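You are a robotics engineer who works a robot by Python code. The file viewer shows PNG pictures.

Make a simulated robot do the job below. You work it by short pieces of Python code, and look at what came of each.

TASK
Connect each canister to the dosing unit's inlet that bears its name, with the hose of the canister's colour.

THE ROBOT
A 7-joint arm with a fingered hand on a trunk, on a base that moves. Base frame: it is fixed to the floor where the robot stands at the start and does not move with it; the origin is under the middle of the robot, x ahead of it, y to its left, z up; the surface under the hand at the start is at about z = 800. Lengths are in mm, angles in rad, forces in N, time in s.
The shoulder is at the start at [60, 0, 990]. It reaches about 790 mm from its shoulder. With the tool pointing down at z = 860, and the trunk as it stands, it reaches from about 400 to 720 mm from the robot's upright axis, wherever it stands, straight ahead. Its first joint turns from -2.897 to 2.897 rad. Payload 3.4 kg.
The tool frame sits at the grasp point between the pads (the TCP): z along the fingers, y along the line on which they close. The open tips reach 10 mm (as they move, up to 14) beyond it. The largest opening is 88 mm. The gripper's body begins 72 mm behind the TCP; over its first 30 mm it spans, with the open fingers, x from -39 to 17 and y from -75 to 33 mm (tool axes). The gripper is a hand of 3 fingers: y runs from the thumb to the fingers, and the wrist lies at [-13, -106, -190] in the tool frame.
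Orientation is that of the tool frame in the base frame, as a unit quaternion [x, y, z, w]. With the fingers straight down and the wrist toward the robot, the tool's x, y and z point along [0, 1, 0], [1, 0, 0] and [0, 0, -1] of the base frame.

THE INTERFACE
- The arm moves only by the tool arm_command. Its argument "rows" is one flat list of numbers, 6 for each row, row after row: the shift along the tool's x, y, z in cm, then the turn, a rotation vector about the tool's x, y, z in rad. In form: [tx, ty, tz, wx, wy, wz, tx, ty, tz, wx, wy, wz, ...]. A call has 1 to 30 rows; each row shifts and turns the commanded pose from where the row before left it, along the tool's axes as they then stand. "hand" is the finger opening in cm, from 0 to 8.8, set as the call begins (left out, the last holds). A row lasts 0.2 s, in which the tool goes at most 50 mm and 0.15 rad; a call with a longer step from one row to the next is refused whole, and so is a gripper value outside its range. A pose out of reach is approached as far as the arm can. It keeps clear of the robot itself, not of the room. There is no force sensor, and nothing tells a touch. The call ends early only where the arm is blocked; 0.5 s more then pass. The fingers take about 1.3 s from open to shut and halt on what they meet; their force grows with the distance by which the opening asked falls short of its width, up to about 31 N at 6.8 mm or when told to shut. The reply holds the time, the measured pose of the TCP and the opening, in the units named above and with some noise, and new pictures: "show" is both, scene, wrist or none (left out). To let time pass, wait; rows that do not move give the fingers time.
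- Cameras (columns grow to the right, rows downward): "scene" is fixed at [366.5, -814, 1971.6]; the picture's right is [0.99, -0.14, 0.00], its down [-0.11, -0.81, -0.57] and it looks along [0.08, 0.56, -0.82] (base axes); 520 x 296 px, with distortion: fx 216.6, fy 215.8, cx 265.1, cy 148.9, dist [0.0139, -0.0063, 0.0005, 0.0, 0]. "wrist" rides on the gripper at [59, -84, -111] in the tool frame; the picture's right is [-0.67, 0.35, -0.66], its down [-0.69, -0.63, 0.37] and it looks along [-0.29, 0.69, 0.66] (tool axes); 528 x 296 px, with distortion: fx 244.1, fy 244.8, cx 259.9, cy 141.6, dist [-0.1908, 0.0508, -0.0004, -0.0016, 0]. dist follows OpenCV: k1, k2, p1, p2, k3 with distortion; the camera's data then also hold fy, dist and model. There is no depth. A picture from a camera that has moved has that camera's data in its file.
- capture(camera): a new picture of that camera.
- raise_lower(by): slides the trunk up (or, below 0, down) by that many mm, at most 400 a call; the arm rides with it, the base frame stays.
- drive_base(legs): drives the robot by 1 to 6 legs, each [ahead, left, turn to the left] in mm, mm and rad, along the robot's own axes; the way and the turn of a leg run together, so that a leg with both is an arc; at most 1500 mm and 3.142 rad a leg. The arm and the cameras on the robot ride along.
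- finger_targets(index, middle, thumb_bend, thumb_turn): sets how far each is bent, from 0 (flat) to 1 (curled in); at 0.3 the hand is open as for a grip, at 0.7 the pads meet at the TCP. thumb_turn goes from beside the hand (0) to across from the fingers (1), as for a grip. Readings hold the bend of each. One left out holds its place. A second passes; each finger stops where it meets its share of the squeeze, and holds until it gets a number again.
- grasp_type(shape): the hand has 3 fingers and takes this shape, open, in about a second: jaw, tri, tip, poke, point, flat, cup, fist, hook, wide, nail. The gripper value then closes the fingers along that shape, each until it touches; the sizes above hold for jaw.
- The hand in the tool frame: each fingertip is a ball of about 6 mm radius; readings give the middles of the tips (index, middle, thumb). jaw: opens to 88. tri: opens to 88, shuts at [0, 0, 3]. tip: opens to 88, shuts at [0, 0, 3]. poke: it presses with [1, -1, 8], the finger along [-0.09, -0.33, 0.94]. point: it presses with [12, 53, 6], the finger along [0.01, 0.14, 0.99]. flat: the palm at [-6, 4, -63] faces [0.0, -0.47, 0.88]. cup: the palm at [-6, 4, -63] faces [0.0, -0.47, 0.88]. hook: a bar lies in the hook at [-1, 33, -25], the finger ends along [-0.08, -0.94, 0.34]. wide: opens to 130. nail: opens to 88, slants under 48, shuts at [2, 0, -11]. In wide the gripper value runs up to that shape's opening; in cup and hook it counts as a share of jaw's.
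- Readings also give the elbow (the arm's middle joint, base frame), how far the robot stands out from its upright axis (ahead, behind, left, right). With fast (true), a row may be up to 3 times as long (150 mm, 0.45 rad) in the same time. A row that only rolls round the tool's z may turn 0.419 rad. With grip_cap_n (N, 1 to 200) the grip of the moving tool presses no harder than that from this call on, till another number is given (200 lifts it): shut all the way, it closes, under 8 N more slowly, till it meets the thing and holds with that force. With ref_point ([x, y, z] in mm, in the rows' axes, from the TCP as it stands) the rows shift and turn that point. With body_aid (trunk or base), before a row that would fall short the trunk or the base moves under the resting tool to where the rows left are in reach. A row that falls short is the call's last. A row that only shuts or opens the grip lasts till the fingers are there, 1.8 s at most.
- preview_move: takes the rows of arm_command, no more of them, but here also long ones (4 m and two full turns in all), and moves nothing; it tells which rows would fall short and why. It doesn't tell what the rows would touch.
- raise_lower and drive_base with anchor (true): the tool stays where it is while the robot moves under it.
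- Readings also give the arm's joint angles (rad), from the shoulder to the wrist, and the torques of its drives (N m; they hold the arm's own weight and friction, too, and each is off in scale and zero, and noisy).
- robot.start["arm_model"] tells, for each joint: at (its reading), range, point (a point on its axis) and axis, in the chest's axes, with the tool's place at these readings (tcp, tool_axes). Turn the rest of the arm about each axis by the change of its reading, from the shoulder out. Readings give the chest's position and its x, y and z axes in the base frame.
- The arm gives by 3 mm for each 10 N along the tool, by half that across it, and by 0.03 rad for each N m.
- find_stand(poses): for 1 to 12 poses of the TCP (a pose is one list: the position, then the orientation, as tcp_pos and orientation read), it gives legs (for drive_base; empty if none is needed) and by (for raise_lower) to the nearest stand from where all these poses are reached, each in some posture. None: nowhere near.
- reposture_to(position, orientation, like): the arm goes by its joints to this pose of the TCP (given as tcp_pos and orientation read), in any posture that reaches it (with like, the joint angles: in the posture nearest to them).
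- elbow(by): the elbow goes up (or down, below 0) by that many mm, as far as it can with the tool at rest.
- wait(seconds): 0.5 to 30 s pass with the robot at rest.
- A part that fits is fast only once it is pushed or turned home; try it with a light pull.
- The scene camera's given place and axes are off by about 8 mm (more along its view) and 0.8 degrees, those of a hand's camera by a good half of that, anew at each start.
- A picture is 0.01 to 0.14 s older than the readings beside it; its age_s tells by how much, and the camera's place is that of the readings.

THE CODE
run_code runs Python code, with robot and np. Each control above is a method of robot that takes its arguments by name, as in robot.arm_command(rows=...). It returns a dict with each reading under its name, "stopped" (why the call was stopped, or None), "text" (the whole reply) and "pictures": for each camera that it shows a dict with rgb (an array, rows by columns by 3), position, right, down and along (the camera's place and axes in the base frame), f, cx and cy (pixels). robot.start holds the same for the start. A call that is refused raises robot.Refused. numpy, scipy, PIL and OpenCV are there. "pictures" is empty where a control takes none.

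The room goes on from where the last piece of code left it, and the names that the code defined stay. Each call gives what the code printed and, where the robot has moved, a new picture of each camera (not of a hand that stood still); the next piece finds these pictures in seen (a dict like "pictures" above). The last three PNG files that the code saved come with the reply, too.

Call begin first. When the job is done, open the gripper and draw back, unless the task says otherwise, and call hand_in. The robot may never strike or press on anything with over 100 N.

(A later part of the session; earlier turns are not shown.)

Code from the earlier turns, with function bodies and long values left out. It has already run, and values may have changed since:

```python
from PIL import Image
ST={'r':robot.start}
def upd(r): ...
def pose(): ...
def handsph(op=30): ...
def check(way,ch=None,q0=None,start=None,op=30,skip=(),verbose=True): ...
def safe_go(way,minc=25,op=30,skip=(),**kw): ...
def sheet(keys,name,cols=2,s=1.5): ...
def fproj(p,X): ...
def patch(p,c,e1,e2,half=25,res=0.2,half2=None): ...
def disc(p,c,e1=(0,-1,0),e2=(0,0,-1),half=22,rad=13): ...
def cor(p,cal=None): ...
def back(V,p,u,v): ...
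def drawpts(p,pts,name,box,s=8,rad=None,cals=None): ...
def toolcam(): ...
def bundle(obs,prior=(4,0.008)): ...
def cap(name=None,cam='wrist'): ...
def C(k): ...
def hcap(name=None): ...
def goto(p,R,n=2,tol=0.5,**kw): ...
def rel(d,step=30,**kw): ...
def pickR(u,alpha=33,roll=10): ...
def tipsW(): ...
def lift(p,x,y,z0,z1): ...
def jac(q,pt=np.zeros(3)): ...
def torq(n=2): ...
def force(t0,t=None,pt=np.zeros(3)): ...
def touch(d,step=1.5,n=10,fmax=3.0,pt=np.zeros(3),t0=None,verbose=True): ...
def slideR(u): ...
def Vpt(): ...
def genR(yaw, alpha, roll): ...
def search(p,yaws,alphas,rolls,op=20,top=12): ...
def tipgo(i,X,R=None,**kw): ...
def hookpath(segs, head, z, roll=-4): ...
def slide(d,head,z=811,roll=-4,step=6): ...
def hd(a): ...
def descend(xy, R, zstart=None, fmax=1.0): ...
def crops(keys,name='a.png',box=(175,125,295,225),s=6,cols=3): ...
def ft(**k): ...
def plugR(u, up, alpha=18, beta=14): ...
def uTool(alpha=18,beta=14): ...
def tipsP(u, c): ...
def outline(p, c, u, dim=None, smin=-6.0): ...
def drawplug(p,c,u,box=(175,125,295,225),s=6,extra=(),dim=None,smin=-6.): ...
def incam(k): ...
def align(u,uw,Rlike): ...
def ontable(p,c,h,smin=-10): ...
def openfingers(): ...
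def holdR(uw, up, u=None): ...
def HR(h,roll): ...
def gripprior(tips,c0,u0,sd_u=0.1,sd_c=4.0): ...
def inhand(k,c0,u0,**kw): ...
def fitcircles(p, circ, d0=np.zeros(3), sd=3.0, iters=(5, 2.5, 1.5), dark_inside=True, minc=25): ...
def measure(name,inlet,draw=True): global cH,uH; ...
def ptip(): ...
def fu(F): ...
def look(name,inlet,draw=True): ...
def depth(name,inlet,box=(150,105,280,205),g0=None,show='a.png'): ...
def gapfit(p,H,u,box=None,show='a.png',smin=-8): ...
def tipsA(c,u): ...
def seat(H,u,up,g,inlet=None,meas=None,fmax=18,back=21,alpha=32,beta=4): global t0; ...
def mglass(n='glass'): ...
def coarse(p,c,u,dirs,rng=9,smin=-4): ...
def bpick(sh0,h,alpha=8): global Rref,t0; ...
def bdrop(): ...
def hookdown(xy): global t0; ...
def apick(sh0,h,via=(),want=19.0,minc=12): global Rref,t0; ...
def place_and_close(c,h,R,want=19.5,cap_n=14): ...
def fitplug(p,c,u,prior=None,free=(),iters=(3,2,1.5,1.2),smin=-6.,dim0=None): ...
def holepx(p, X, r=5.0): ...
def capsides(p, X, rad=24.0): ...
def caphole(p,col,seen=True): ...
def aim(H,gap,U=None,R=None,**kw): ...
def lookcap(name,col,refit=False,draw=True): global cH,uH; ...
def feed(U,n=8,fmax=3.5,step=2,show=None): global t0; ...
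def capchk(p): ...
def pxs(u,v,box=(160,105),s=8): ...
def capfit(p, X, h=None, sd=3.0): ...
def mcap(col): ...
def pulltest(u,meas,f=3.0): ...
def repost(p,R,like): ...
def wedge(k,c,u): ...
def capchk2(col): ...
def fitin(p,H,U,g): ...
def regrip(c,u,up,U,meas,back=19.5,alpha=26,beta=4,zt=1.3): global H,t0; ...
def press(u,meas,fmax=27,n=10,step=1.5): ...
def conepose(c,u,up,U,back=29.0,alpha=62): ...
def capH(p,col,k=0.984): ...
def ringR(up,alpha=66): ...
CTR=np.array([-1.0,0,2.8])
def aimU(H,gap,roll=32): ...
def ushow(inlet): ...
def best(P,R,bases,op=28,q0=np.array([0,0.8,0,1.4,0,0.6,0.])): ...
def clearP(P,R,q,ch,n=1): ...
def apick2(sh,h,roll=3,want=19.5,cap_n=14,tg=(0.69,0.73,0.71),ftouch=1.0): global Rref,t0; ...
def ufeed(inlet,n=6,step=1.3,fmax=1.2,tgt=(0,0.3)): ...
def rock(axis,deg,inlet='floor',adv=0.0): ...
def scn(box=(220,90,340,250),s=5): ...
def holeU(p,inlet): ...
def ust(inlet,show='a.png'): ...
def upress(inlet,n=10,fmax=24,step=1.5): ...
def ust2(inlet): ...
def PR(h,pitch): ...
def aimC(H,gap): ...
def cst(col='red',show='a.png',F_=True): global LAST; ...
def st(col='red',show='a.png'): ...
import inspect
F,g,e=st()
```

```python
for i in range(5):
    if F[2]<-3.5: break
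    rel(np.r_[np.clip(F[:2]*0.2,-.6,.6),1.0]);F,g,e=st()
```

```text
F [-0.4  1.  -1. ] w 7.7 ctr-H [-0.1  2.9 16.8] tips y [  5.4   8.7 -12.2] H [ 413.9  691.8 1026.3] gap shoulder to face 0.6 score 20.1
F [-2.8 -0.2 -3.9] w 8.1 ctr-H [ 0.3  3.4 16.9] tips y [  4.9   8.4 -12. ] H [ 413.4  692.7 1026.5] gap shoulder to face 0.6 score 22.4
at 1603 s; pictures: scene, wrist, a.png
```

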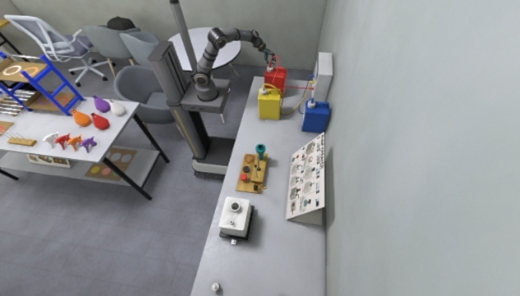

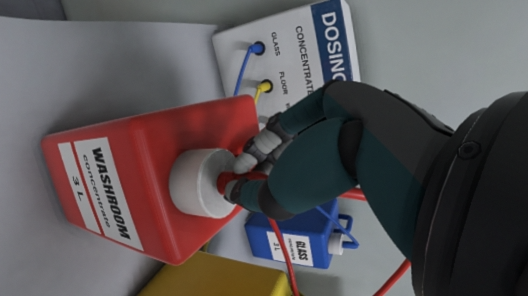

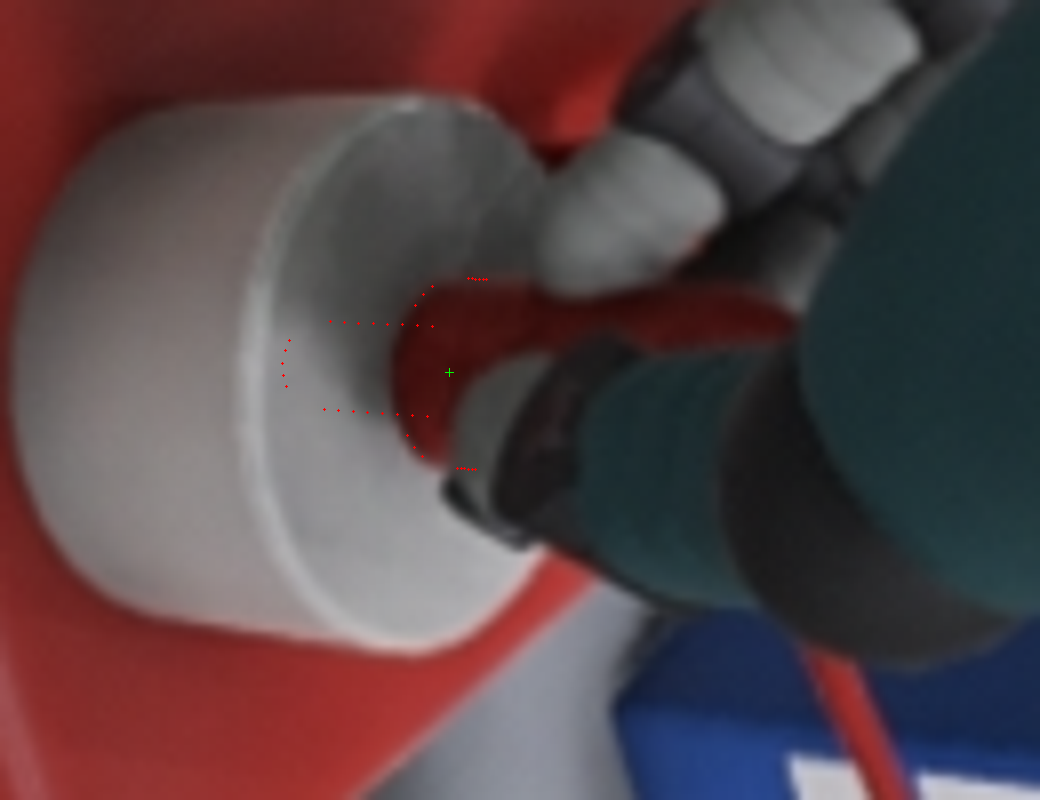

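```python
rel([-0.6,0,-2.0]);F,g,e=st()
for i in range(4):
    if F[2]>5: break
    rel(np.r_[np.clip(F[:2]*0.2,-.6,.6),-1.0]);F,g,e=st()
rel([0,0,1.5]);F,g,e=st()
upd(robot.arm_command(rows=[0]*18,hand=3.6,grip_cap_n=200));F,g,e=st()
```

```text
F [-0.5  0.8  2.1] w 8.1 ctr-H [ 0.   3.2 16.9] tips y [  5.9  10.1 -12. ] H [ 412.8  690.4 1025.4] gap shoulder to face 0.8 score 22.2
F [-1.7  1.1  3.2] w 6.9 ctr-H [-0.1  3.6 16.3] tips y [  4.6   9.9 -11.5] H [ 412.7  690.4 1025.6] gap shoulder to face 0.6 score 22.3
F [0.2 0.7 5.2] w 6.9 ctr-H [-0.2  4.3 16. ] tips y [  4.6  10.3 -11.5] H [ 413.5  691.4 1027.1] gap shoulder to face 0.6 score 22.2
F [0.3 2.1 2.1] w 6.9 ctr-H [-0.7  4.5 16. ] tips y [  4.6  10.3 -11.5] H [ 413.7  691.3 1027.1] gap shoulder to face 0.4 score 23.8
F [ 0. -0.  0.] w 34.8 ctr-H [-0.5  3.6 15.3] tips y [ 24.1  24.5 -25.1] H [ 412.3  691.5 1026.3] gap shoulder to face 0.4 score 26.8
at 1609 s; pictures: scene, wrist, a.png
```

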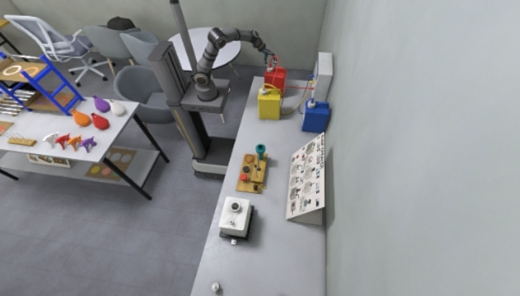

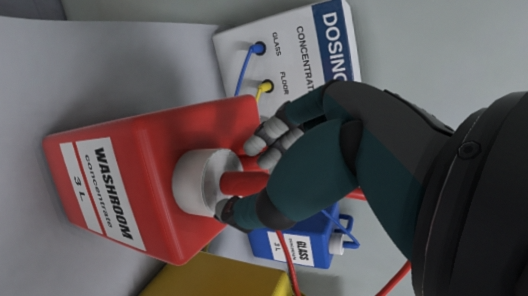

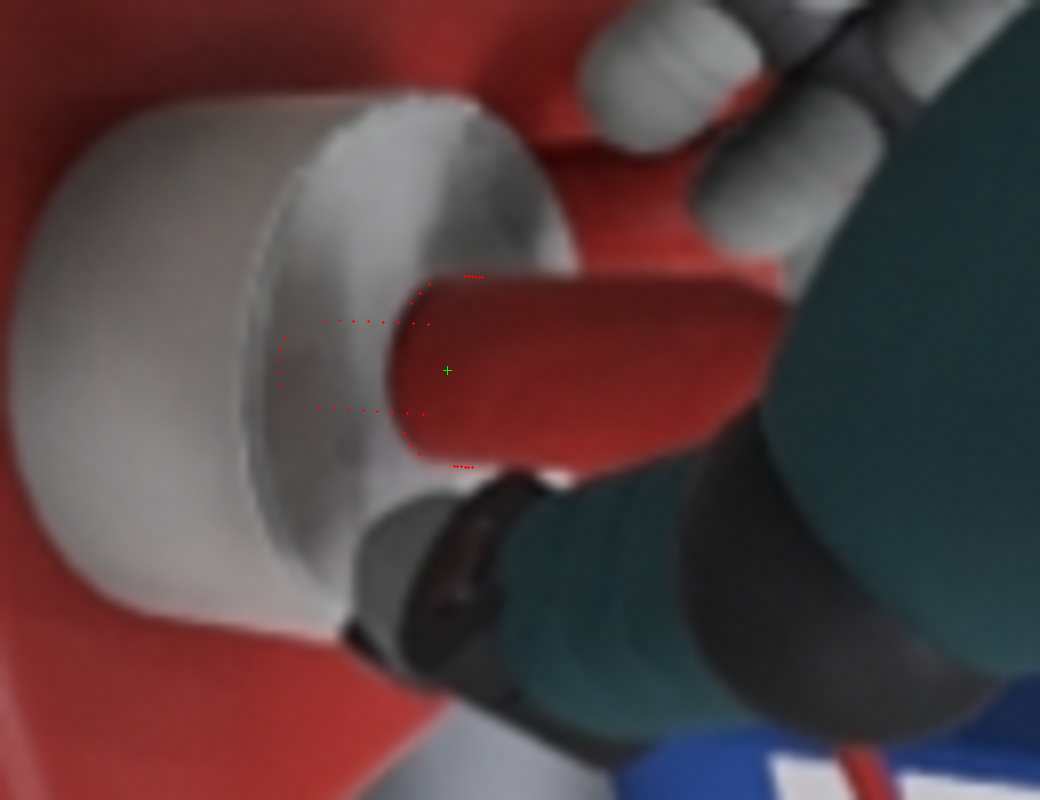

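```python
rel(hd(108)*8+np.array([0,0,15]));F,g,e=st(show=None)
rel(hd(108)*32+np.array([0,0,10]));F,g,e=st()
print(pose()[0])
```

```text
F [-0.1 -0.  -0.1] w 34.4 ctr-H [-2.1 11.9 28.3] tips y [ 24.1  24.5 -25.1] H [ 412.9  692.1 1027.3] gap shoulder to face 0.4 score 26.1
F [ 0.5 -0.1 -1. ] w 34.4 ctr-H [-12.5  43.8  38.4] tips y [ 24.1  24.5 -25.1] H [ 412.7  692.2 1027.4] gap shoulder to face 0.4 score 16.9
[ 401.134  737.518 1069.   ]
at 1612 s; pictures: scene, wrist, a.png
```

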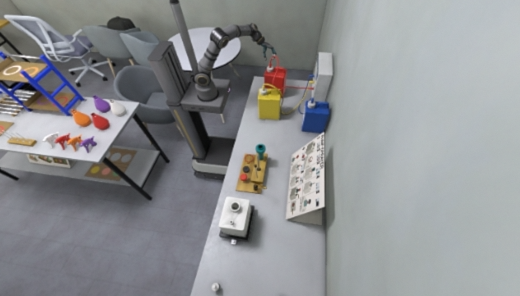

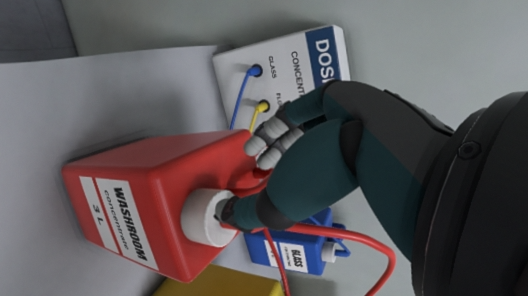

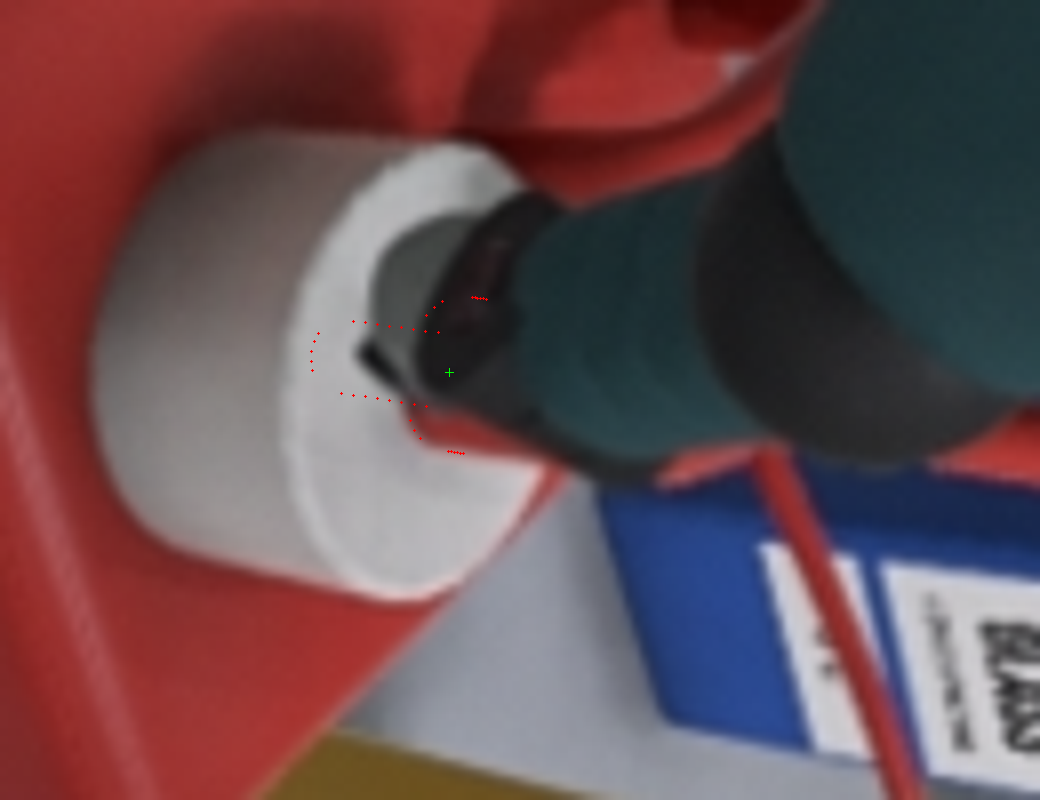

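```python
rel(hd(108)*10+np.array([0,0,60]))
p=cap('x');Image.fromarray(p['rgb']).resize((1584,888),Image.BICUBIC).save('a.png')
rel(np.array([-20,0,90]))
p=cap('y');Image.fromarray(p['rgb']).resize((1584,888),Image.BICUBIC).save('b.png')
print(pose()[0],ST['r']['joint angles'])
```

```text
[ 378.339  744.449 1220.8  ] [-0.33, 0.433, 0.904, 1.19, -1.066, 1.48, 0.691]
at 1614 s; pictures: scene, wrist, a.png, b.png
```

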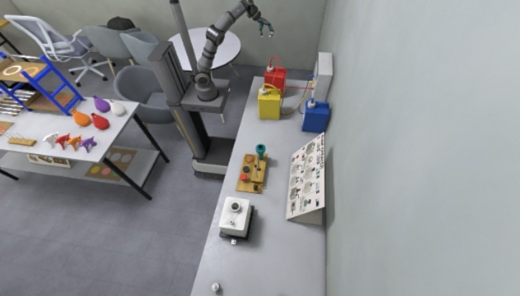

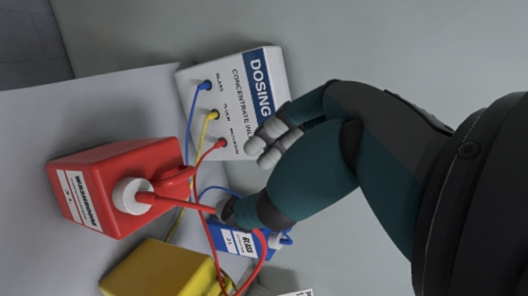

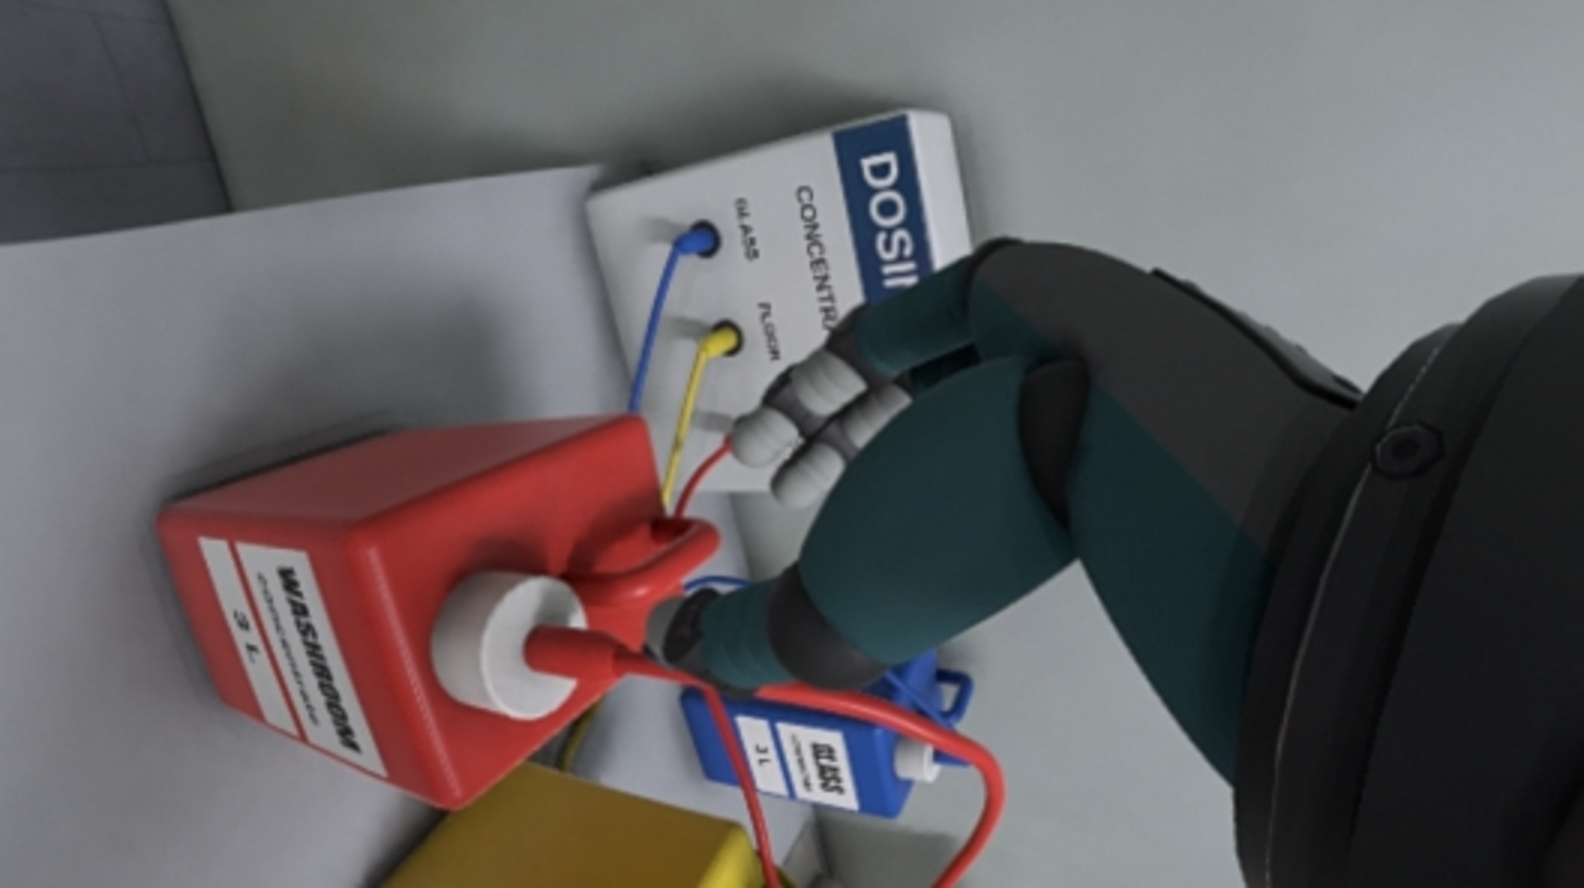

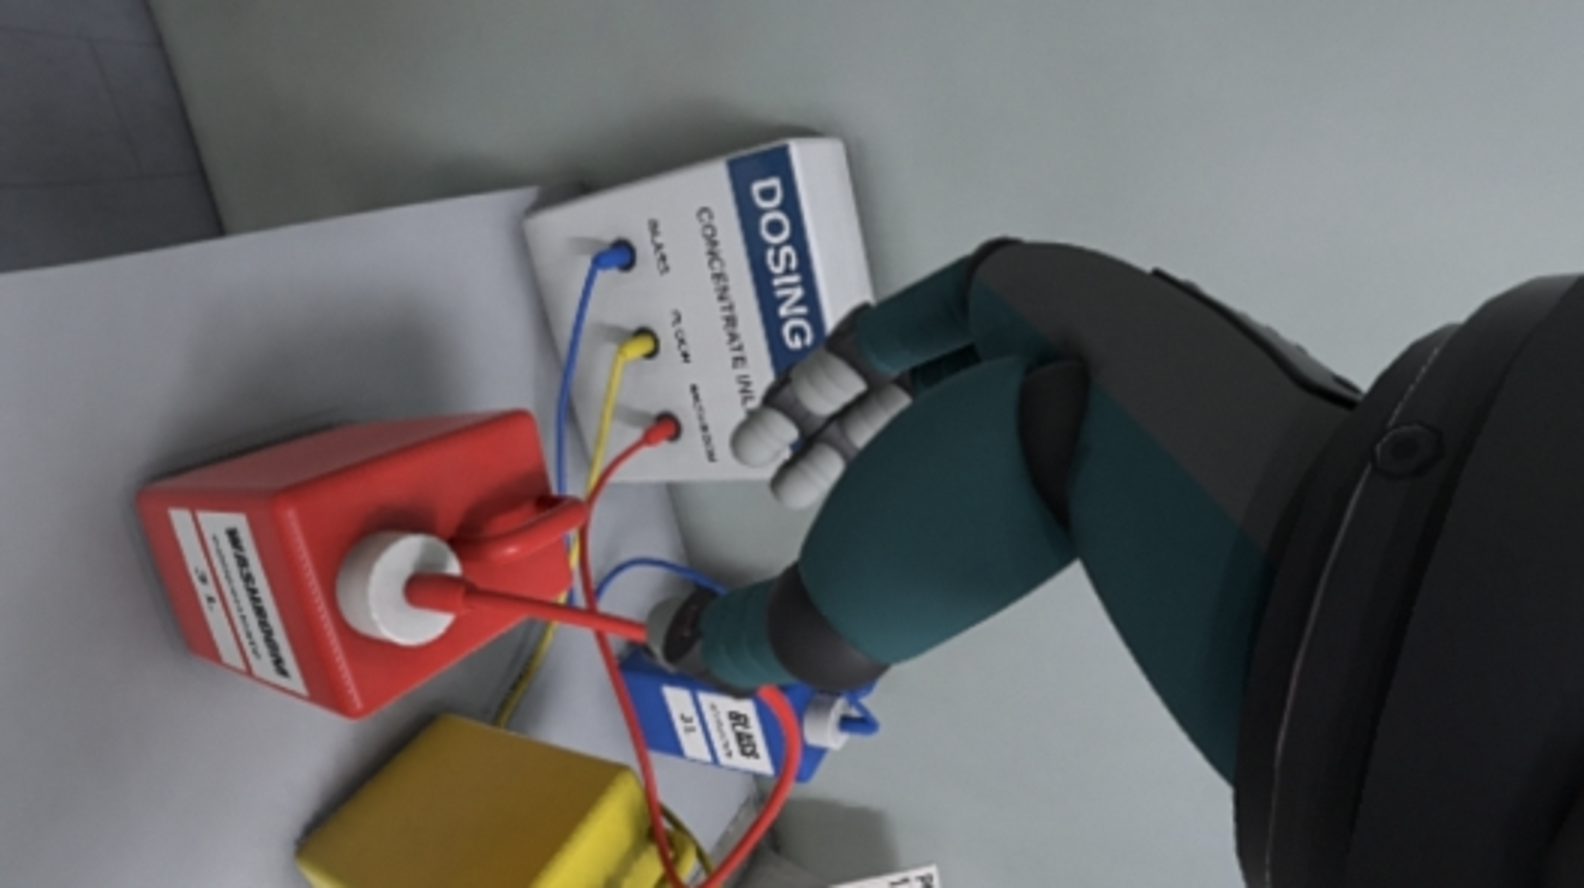

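```python
p0,R0=pose()
way=[(np.array([360,700,1270.]),None),(np.array([330,470,1270.]),None)]
res=check(way,op=88)
for yaw,al,ro in [(90,66,0),(90,66,15),(100,60,0),(80,70,10)]:
    R=genR(yaw,al,ro);print(yaw,al,ro,'cam along',(R@np.array([-0.29,0.69,0.66])).round(2));check([way[0],(np.array([330,470,1270.]),R)],op=88)
```

```text
-> [ 360.  700. 1270.] ikerr 0.0 q [-0.17  0.24  0.94  1.24 -0.9   1.48  0.56] worst (213, 'redtop', 'fi')
  -> [ 330.  470. 1270.] ikerr 0.0 q [-0.03 -0.49  0.18  1.86 -0.21  1.07 -0.2 ] worst (196, 'yelarch', 'fi')
90 66 0 cam along [ 0.69  0.48 -0.53]
  -> [ 360.  700. 1270.] ikerr 0.0 q [-0.17  0.24  0.94  1.24 -0.9   1.48  0.56] worst (213, 'redtop', 'fi')
  -> [ 330.  470. 1270.] ikerr 0.0 q [-0.1  -0.41 -0.54  2.12  1.08  1.2  -0.34] worst (181, 'yelarch', 'fi')
90 66 15 cam along [ 0.8   0.48 -0.34]
  -> [ 360.  700. 1270.] ikerr 0.0 q [-0.17  0.24  0.94  1.24 -0.9   1.48  0.56] worst (213, 'redtop', 'fi')
  -> [ 330.  470. 1270.] ikerr 0.0 q [-0.46 -0.6  -0.8   2.24  1.09  0.98 -0.61] worst (191, 'yelarch', 'body2')
100 60 0 cam along [ 0.61  0.54 -0.58]
  -> [ 360.  700. 1270.] ikerr 0.0 q [-0.17  0.24  0.94  1.24 -0.9   1.48  0.56] worst (213, 'redtop', 'fi')
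  -> [ 330.  470. 1270.] ikerr 0.0 q [ 0.04 -0.25 -0.43  1.96  1.07  1.42 -0.44] worst (183, 'yelarch', 'fi')
80 70 10 cam along [ 0.84  0.38 -0.37]
  -> [ 360.  700. 1270.] ikerr 0.0 q [-0.17  0.24  0.94  1.24 -0.9   1.48  0.56] worst (213, 'redtop', 'fi')
  -> [ 330.  470. 1270.] ikerr 0.0 q [-0.48 -0.77 -0.74  2.34  0.98  0.72 -0.37] worst (188, 'yelarch', 'fi')
at 1614 s; pictures: none, as the robot has not moved
```

```python
upd(robot.arm_command(rows=[0]*12,hand=8.8))
safe_go([(np.array([360,700,1270.]),None),(np.array([350,560,1270.]),None)],op=88,minc=80)
p=cap('y');Image.fromarray(np.rot90(p['rgb'])).resize((888,1584),Image.BICUBIC).save('a.png')
safe_go([(np.array([380,330,1270.]),None)],op=88,minc=80)
p=cap('z');Image.fromarray(np.rot90(p['rgb'])).resize((888,1584),Image.BICUBIC).save('b.png')
print(pose()[0],ST['r']['joint angles'])
```

```text
[ 378.24   331.114 1271.2  ] [0.115, -0.295, -0.126, 1.714, 0.014, 0.97, -0.712]
at 1620 s; pictures: scene, wrist, a.png, b.png
```

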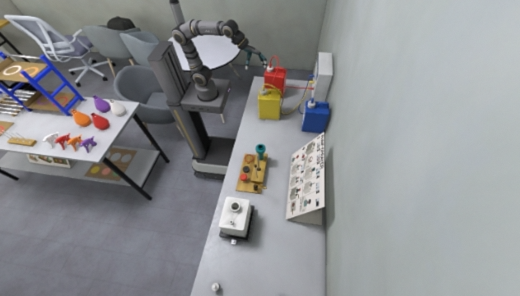

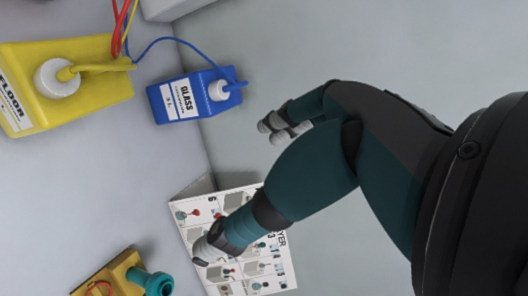

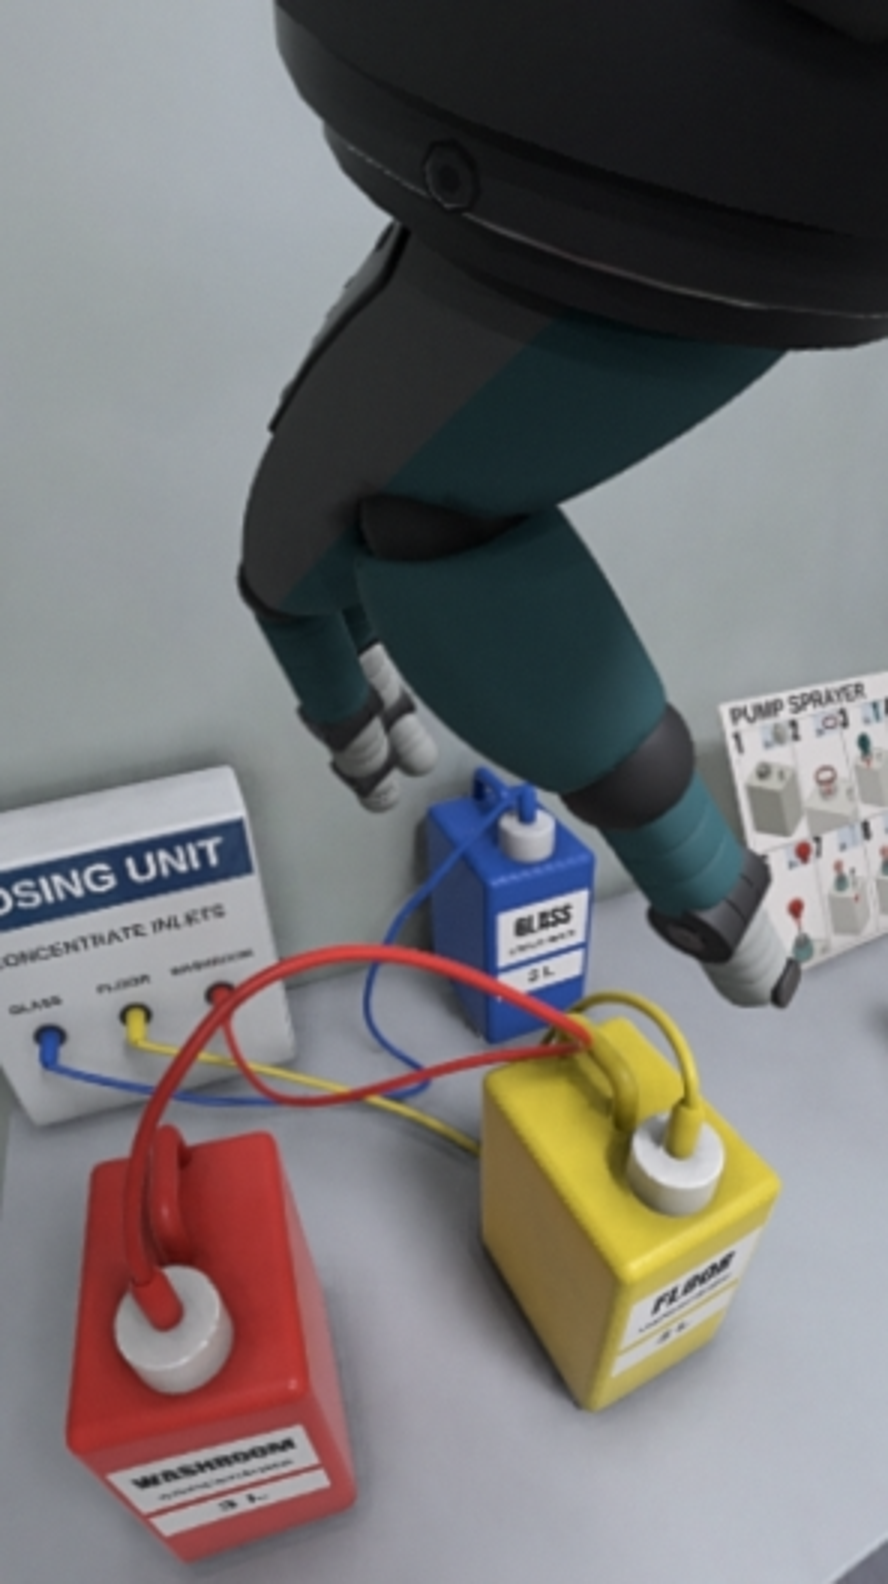

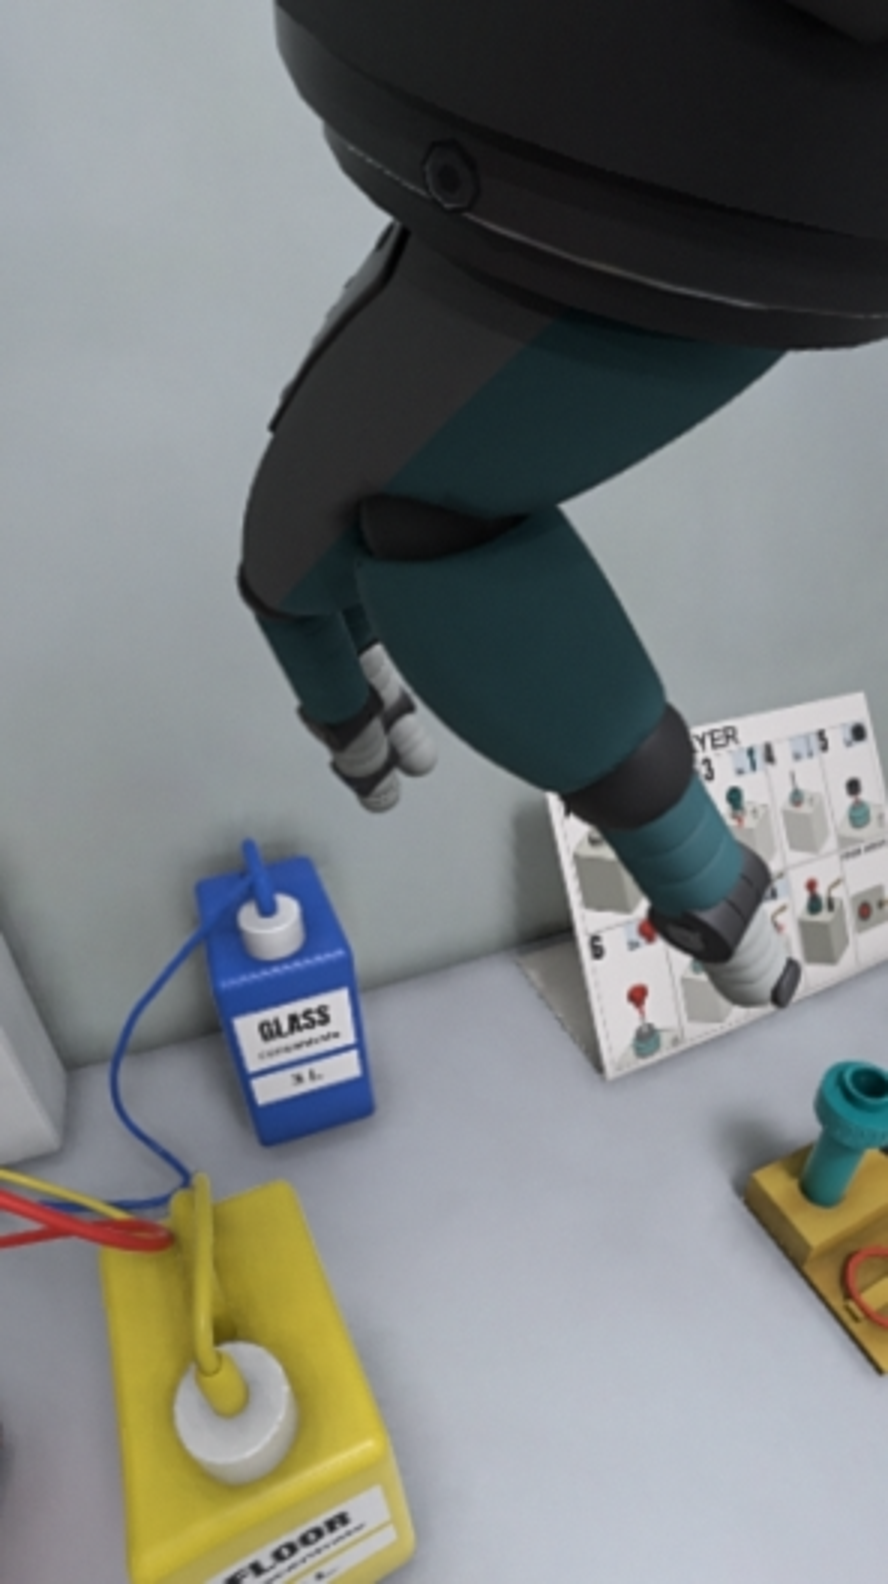

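```python
safe_go([(np.array([350,560,1280.]),None)],op=88,minc=80)
upd(robot.wait(seconds=8))
p=cap('fin');Image.fromarray(np.rot90(p['rgb'])[230:]).resize((1184,1192),Image.BICUBIC).save('a.png')
s=cap('sc',cam='scene')['rgb'];s0=robot.start['pictures']['scene']['rgb']
Image.fromarray(np.hstack([s0[40:296,180:360],s[40:296,180:360]])).resize((1440,1024),Image.BICUBIC).save('b.png')
Image.fromarray(np.vstack([s0[0:220,0:260],s[0:220,0:260]])).resize((780,1320),Image.BICUBIC).save('c.png')
```

```text
at 1631 s; pictures: scene, wrist, a.png, b.png, c.png
```

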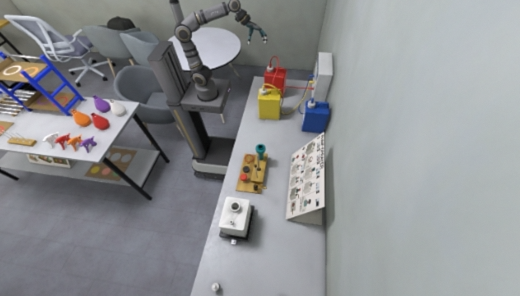

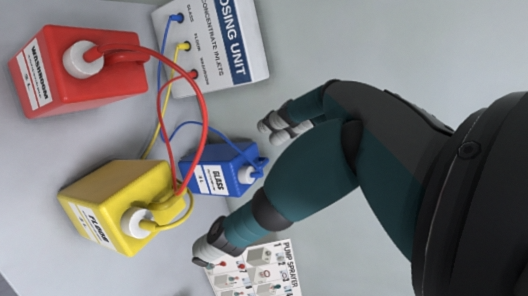

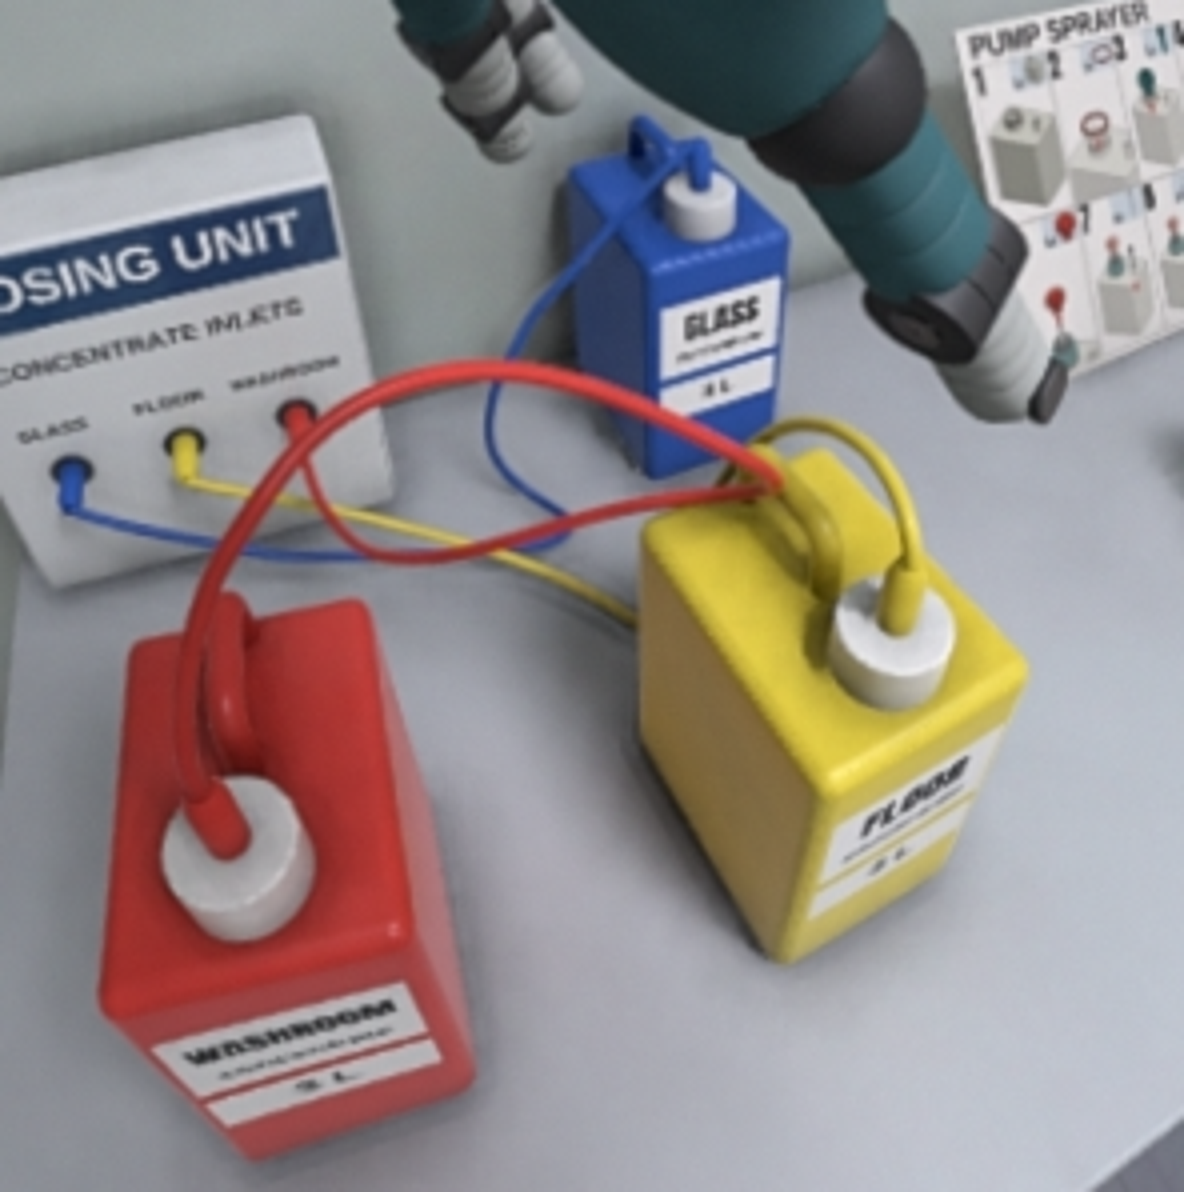

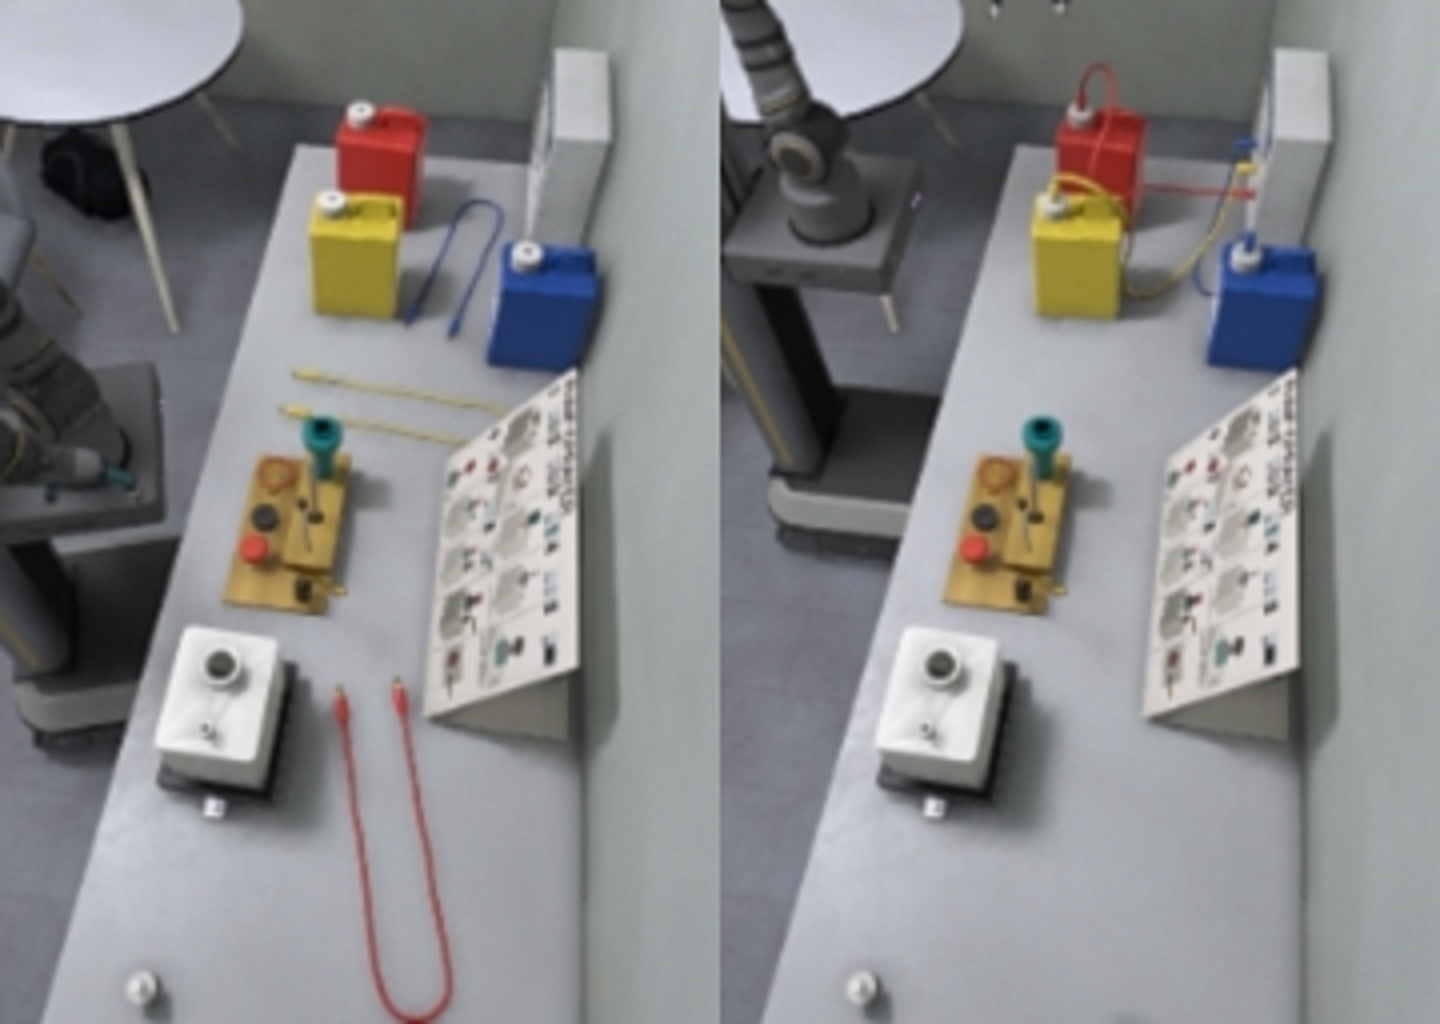

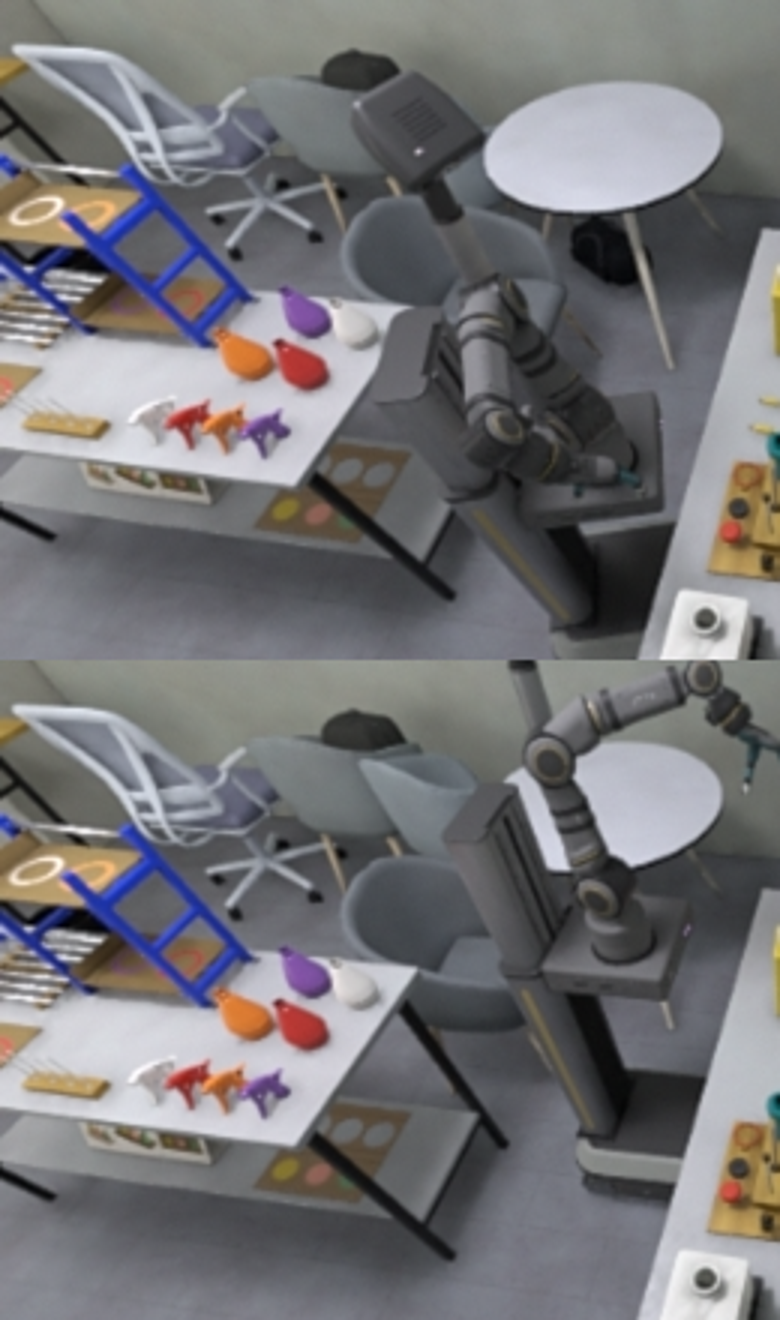

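Request:
hand_in()

```text
Handed in.
```

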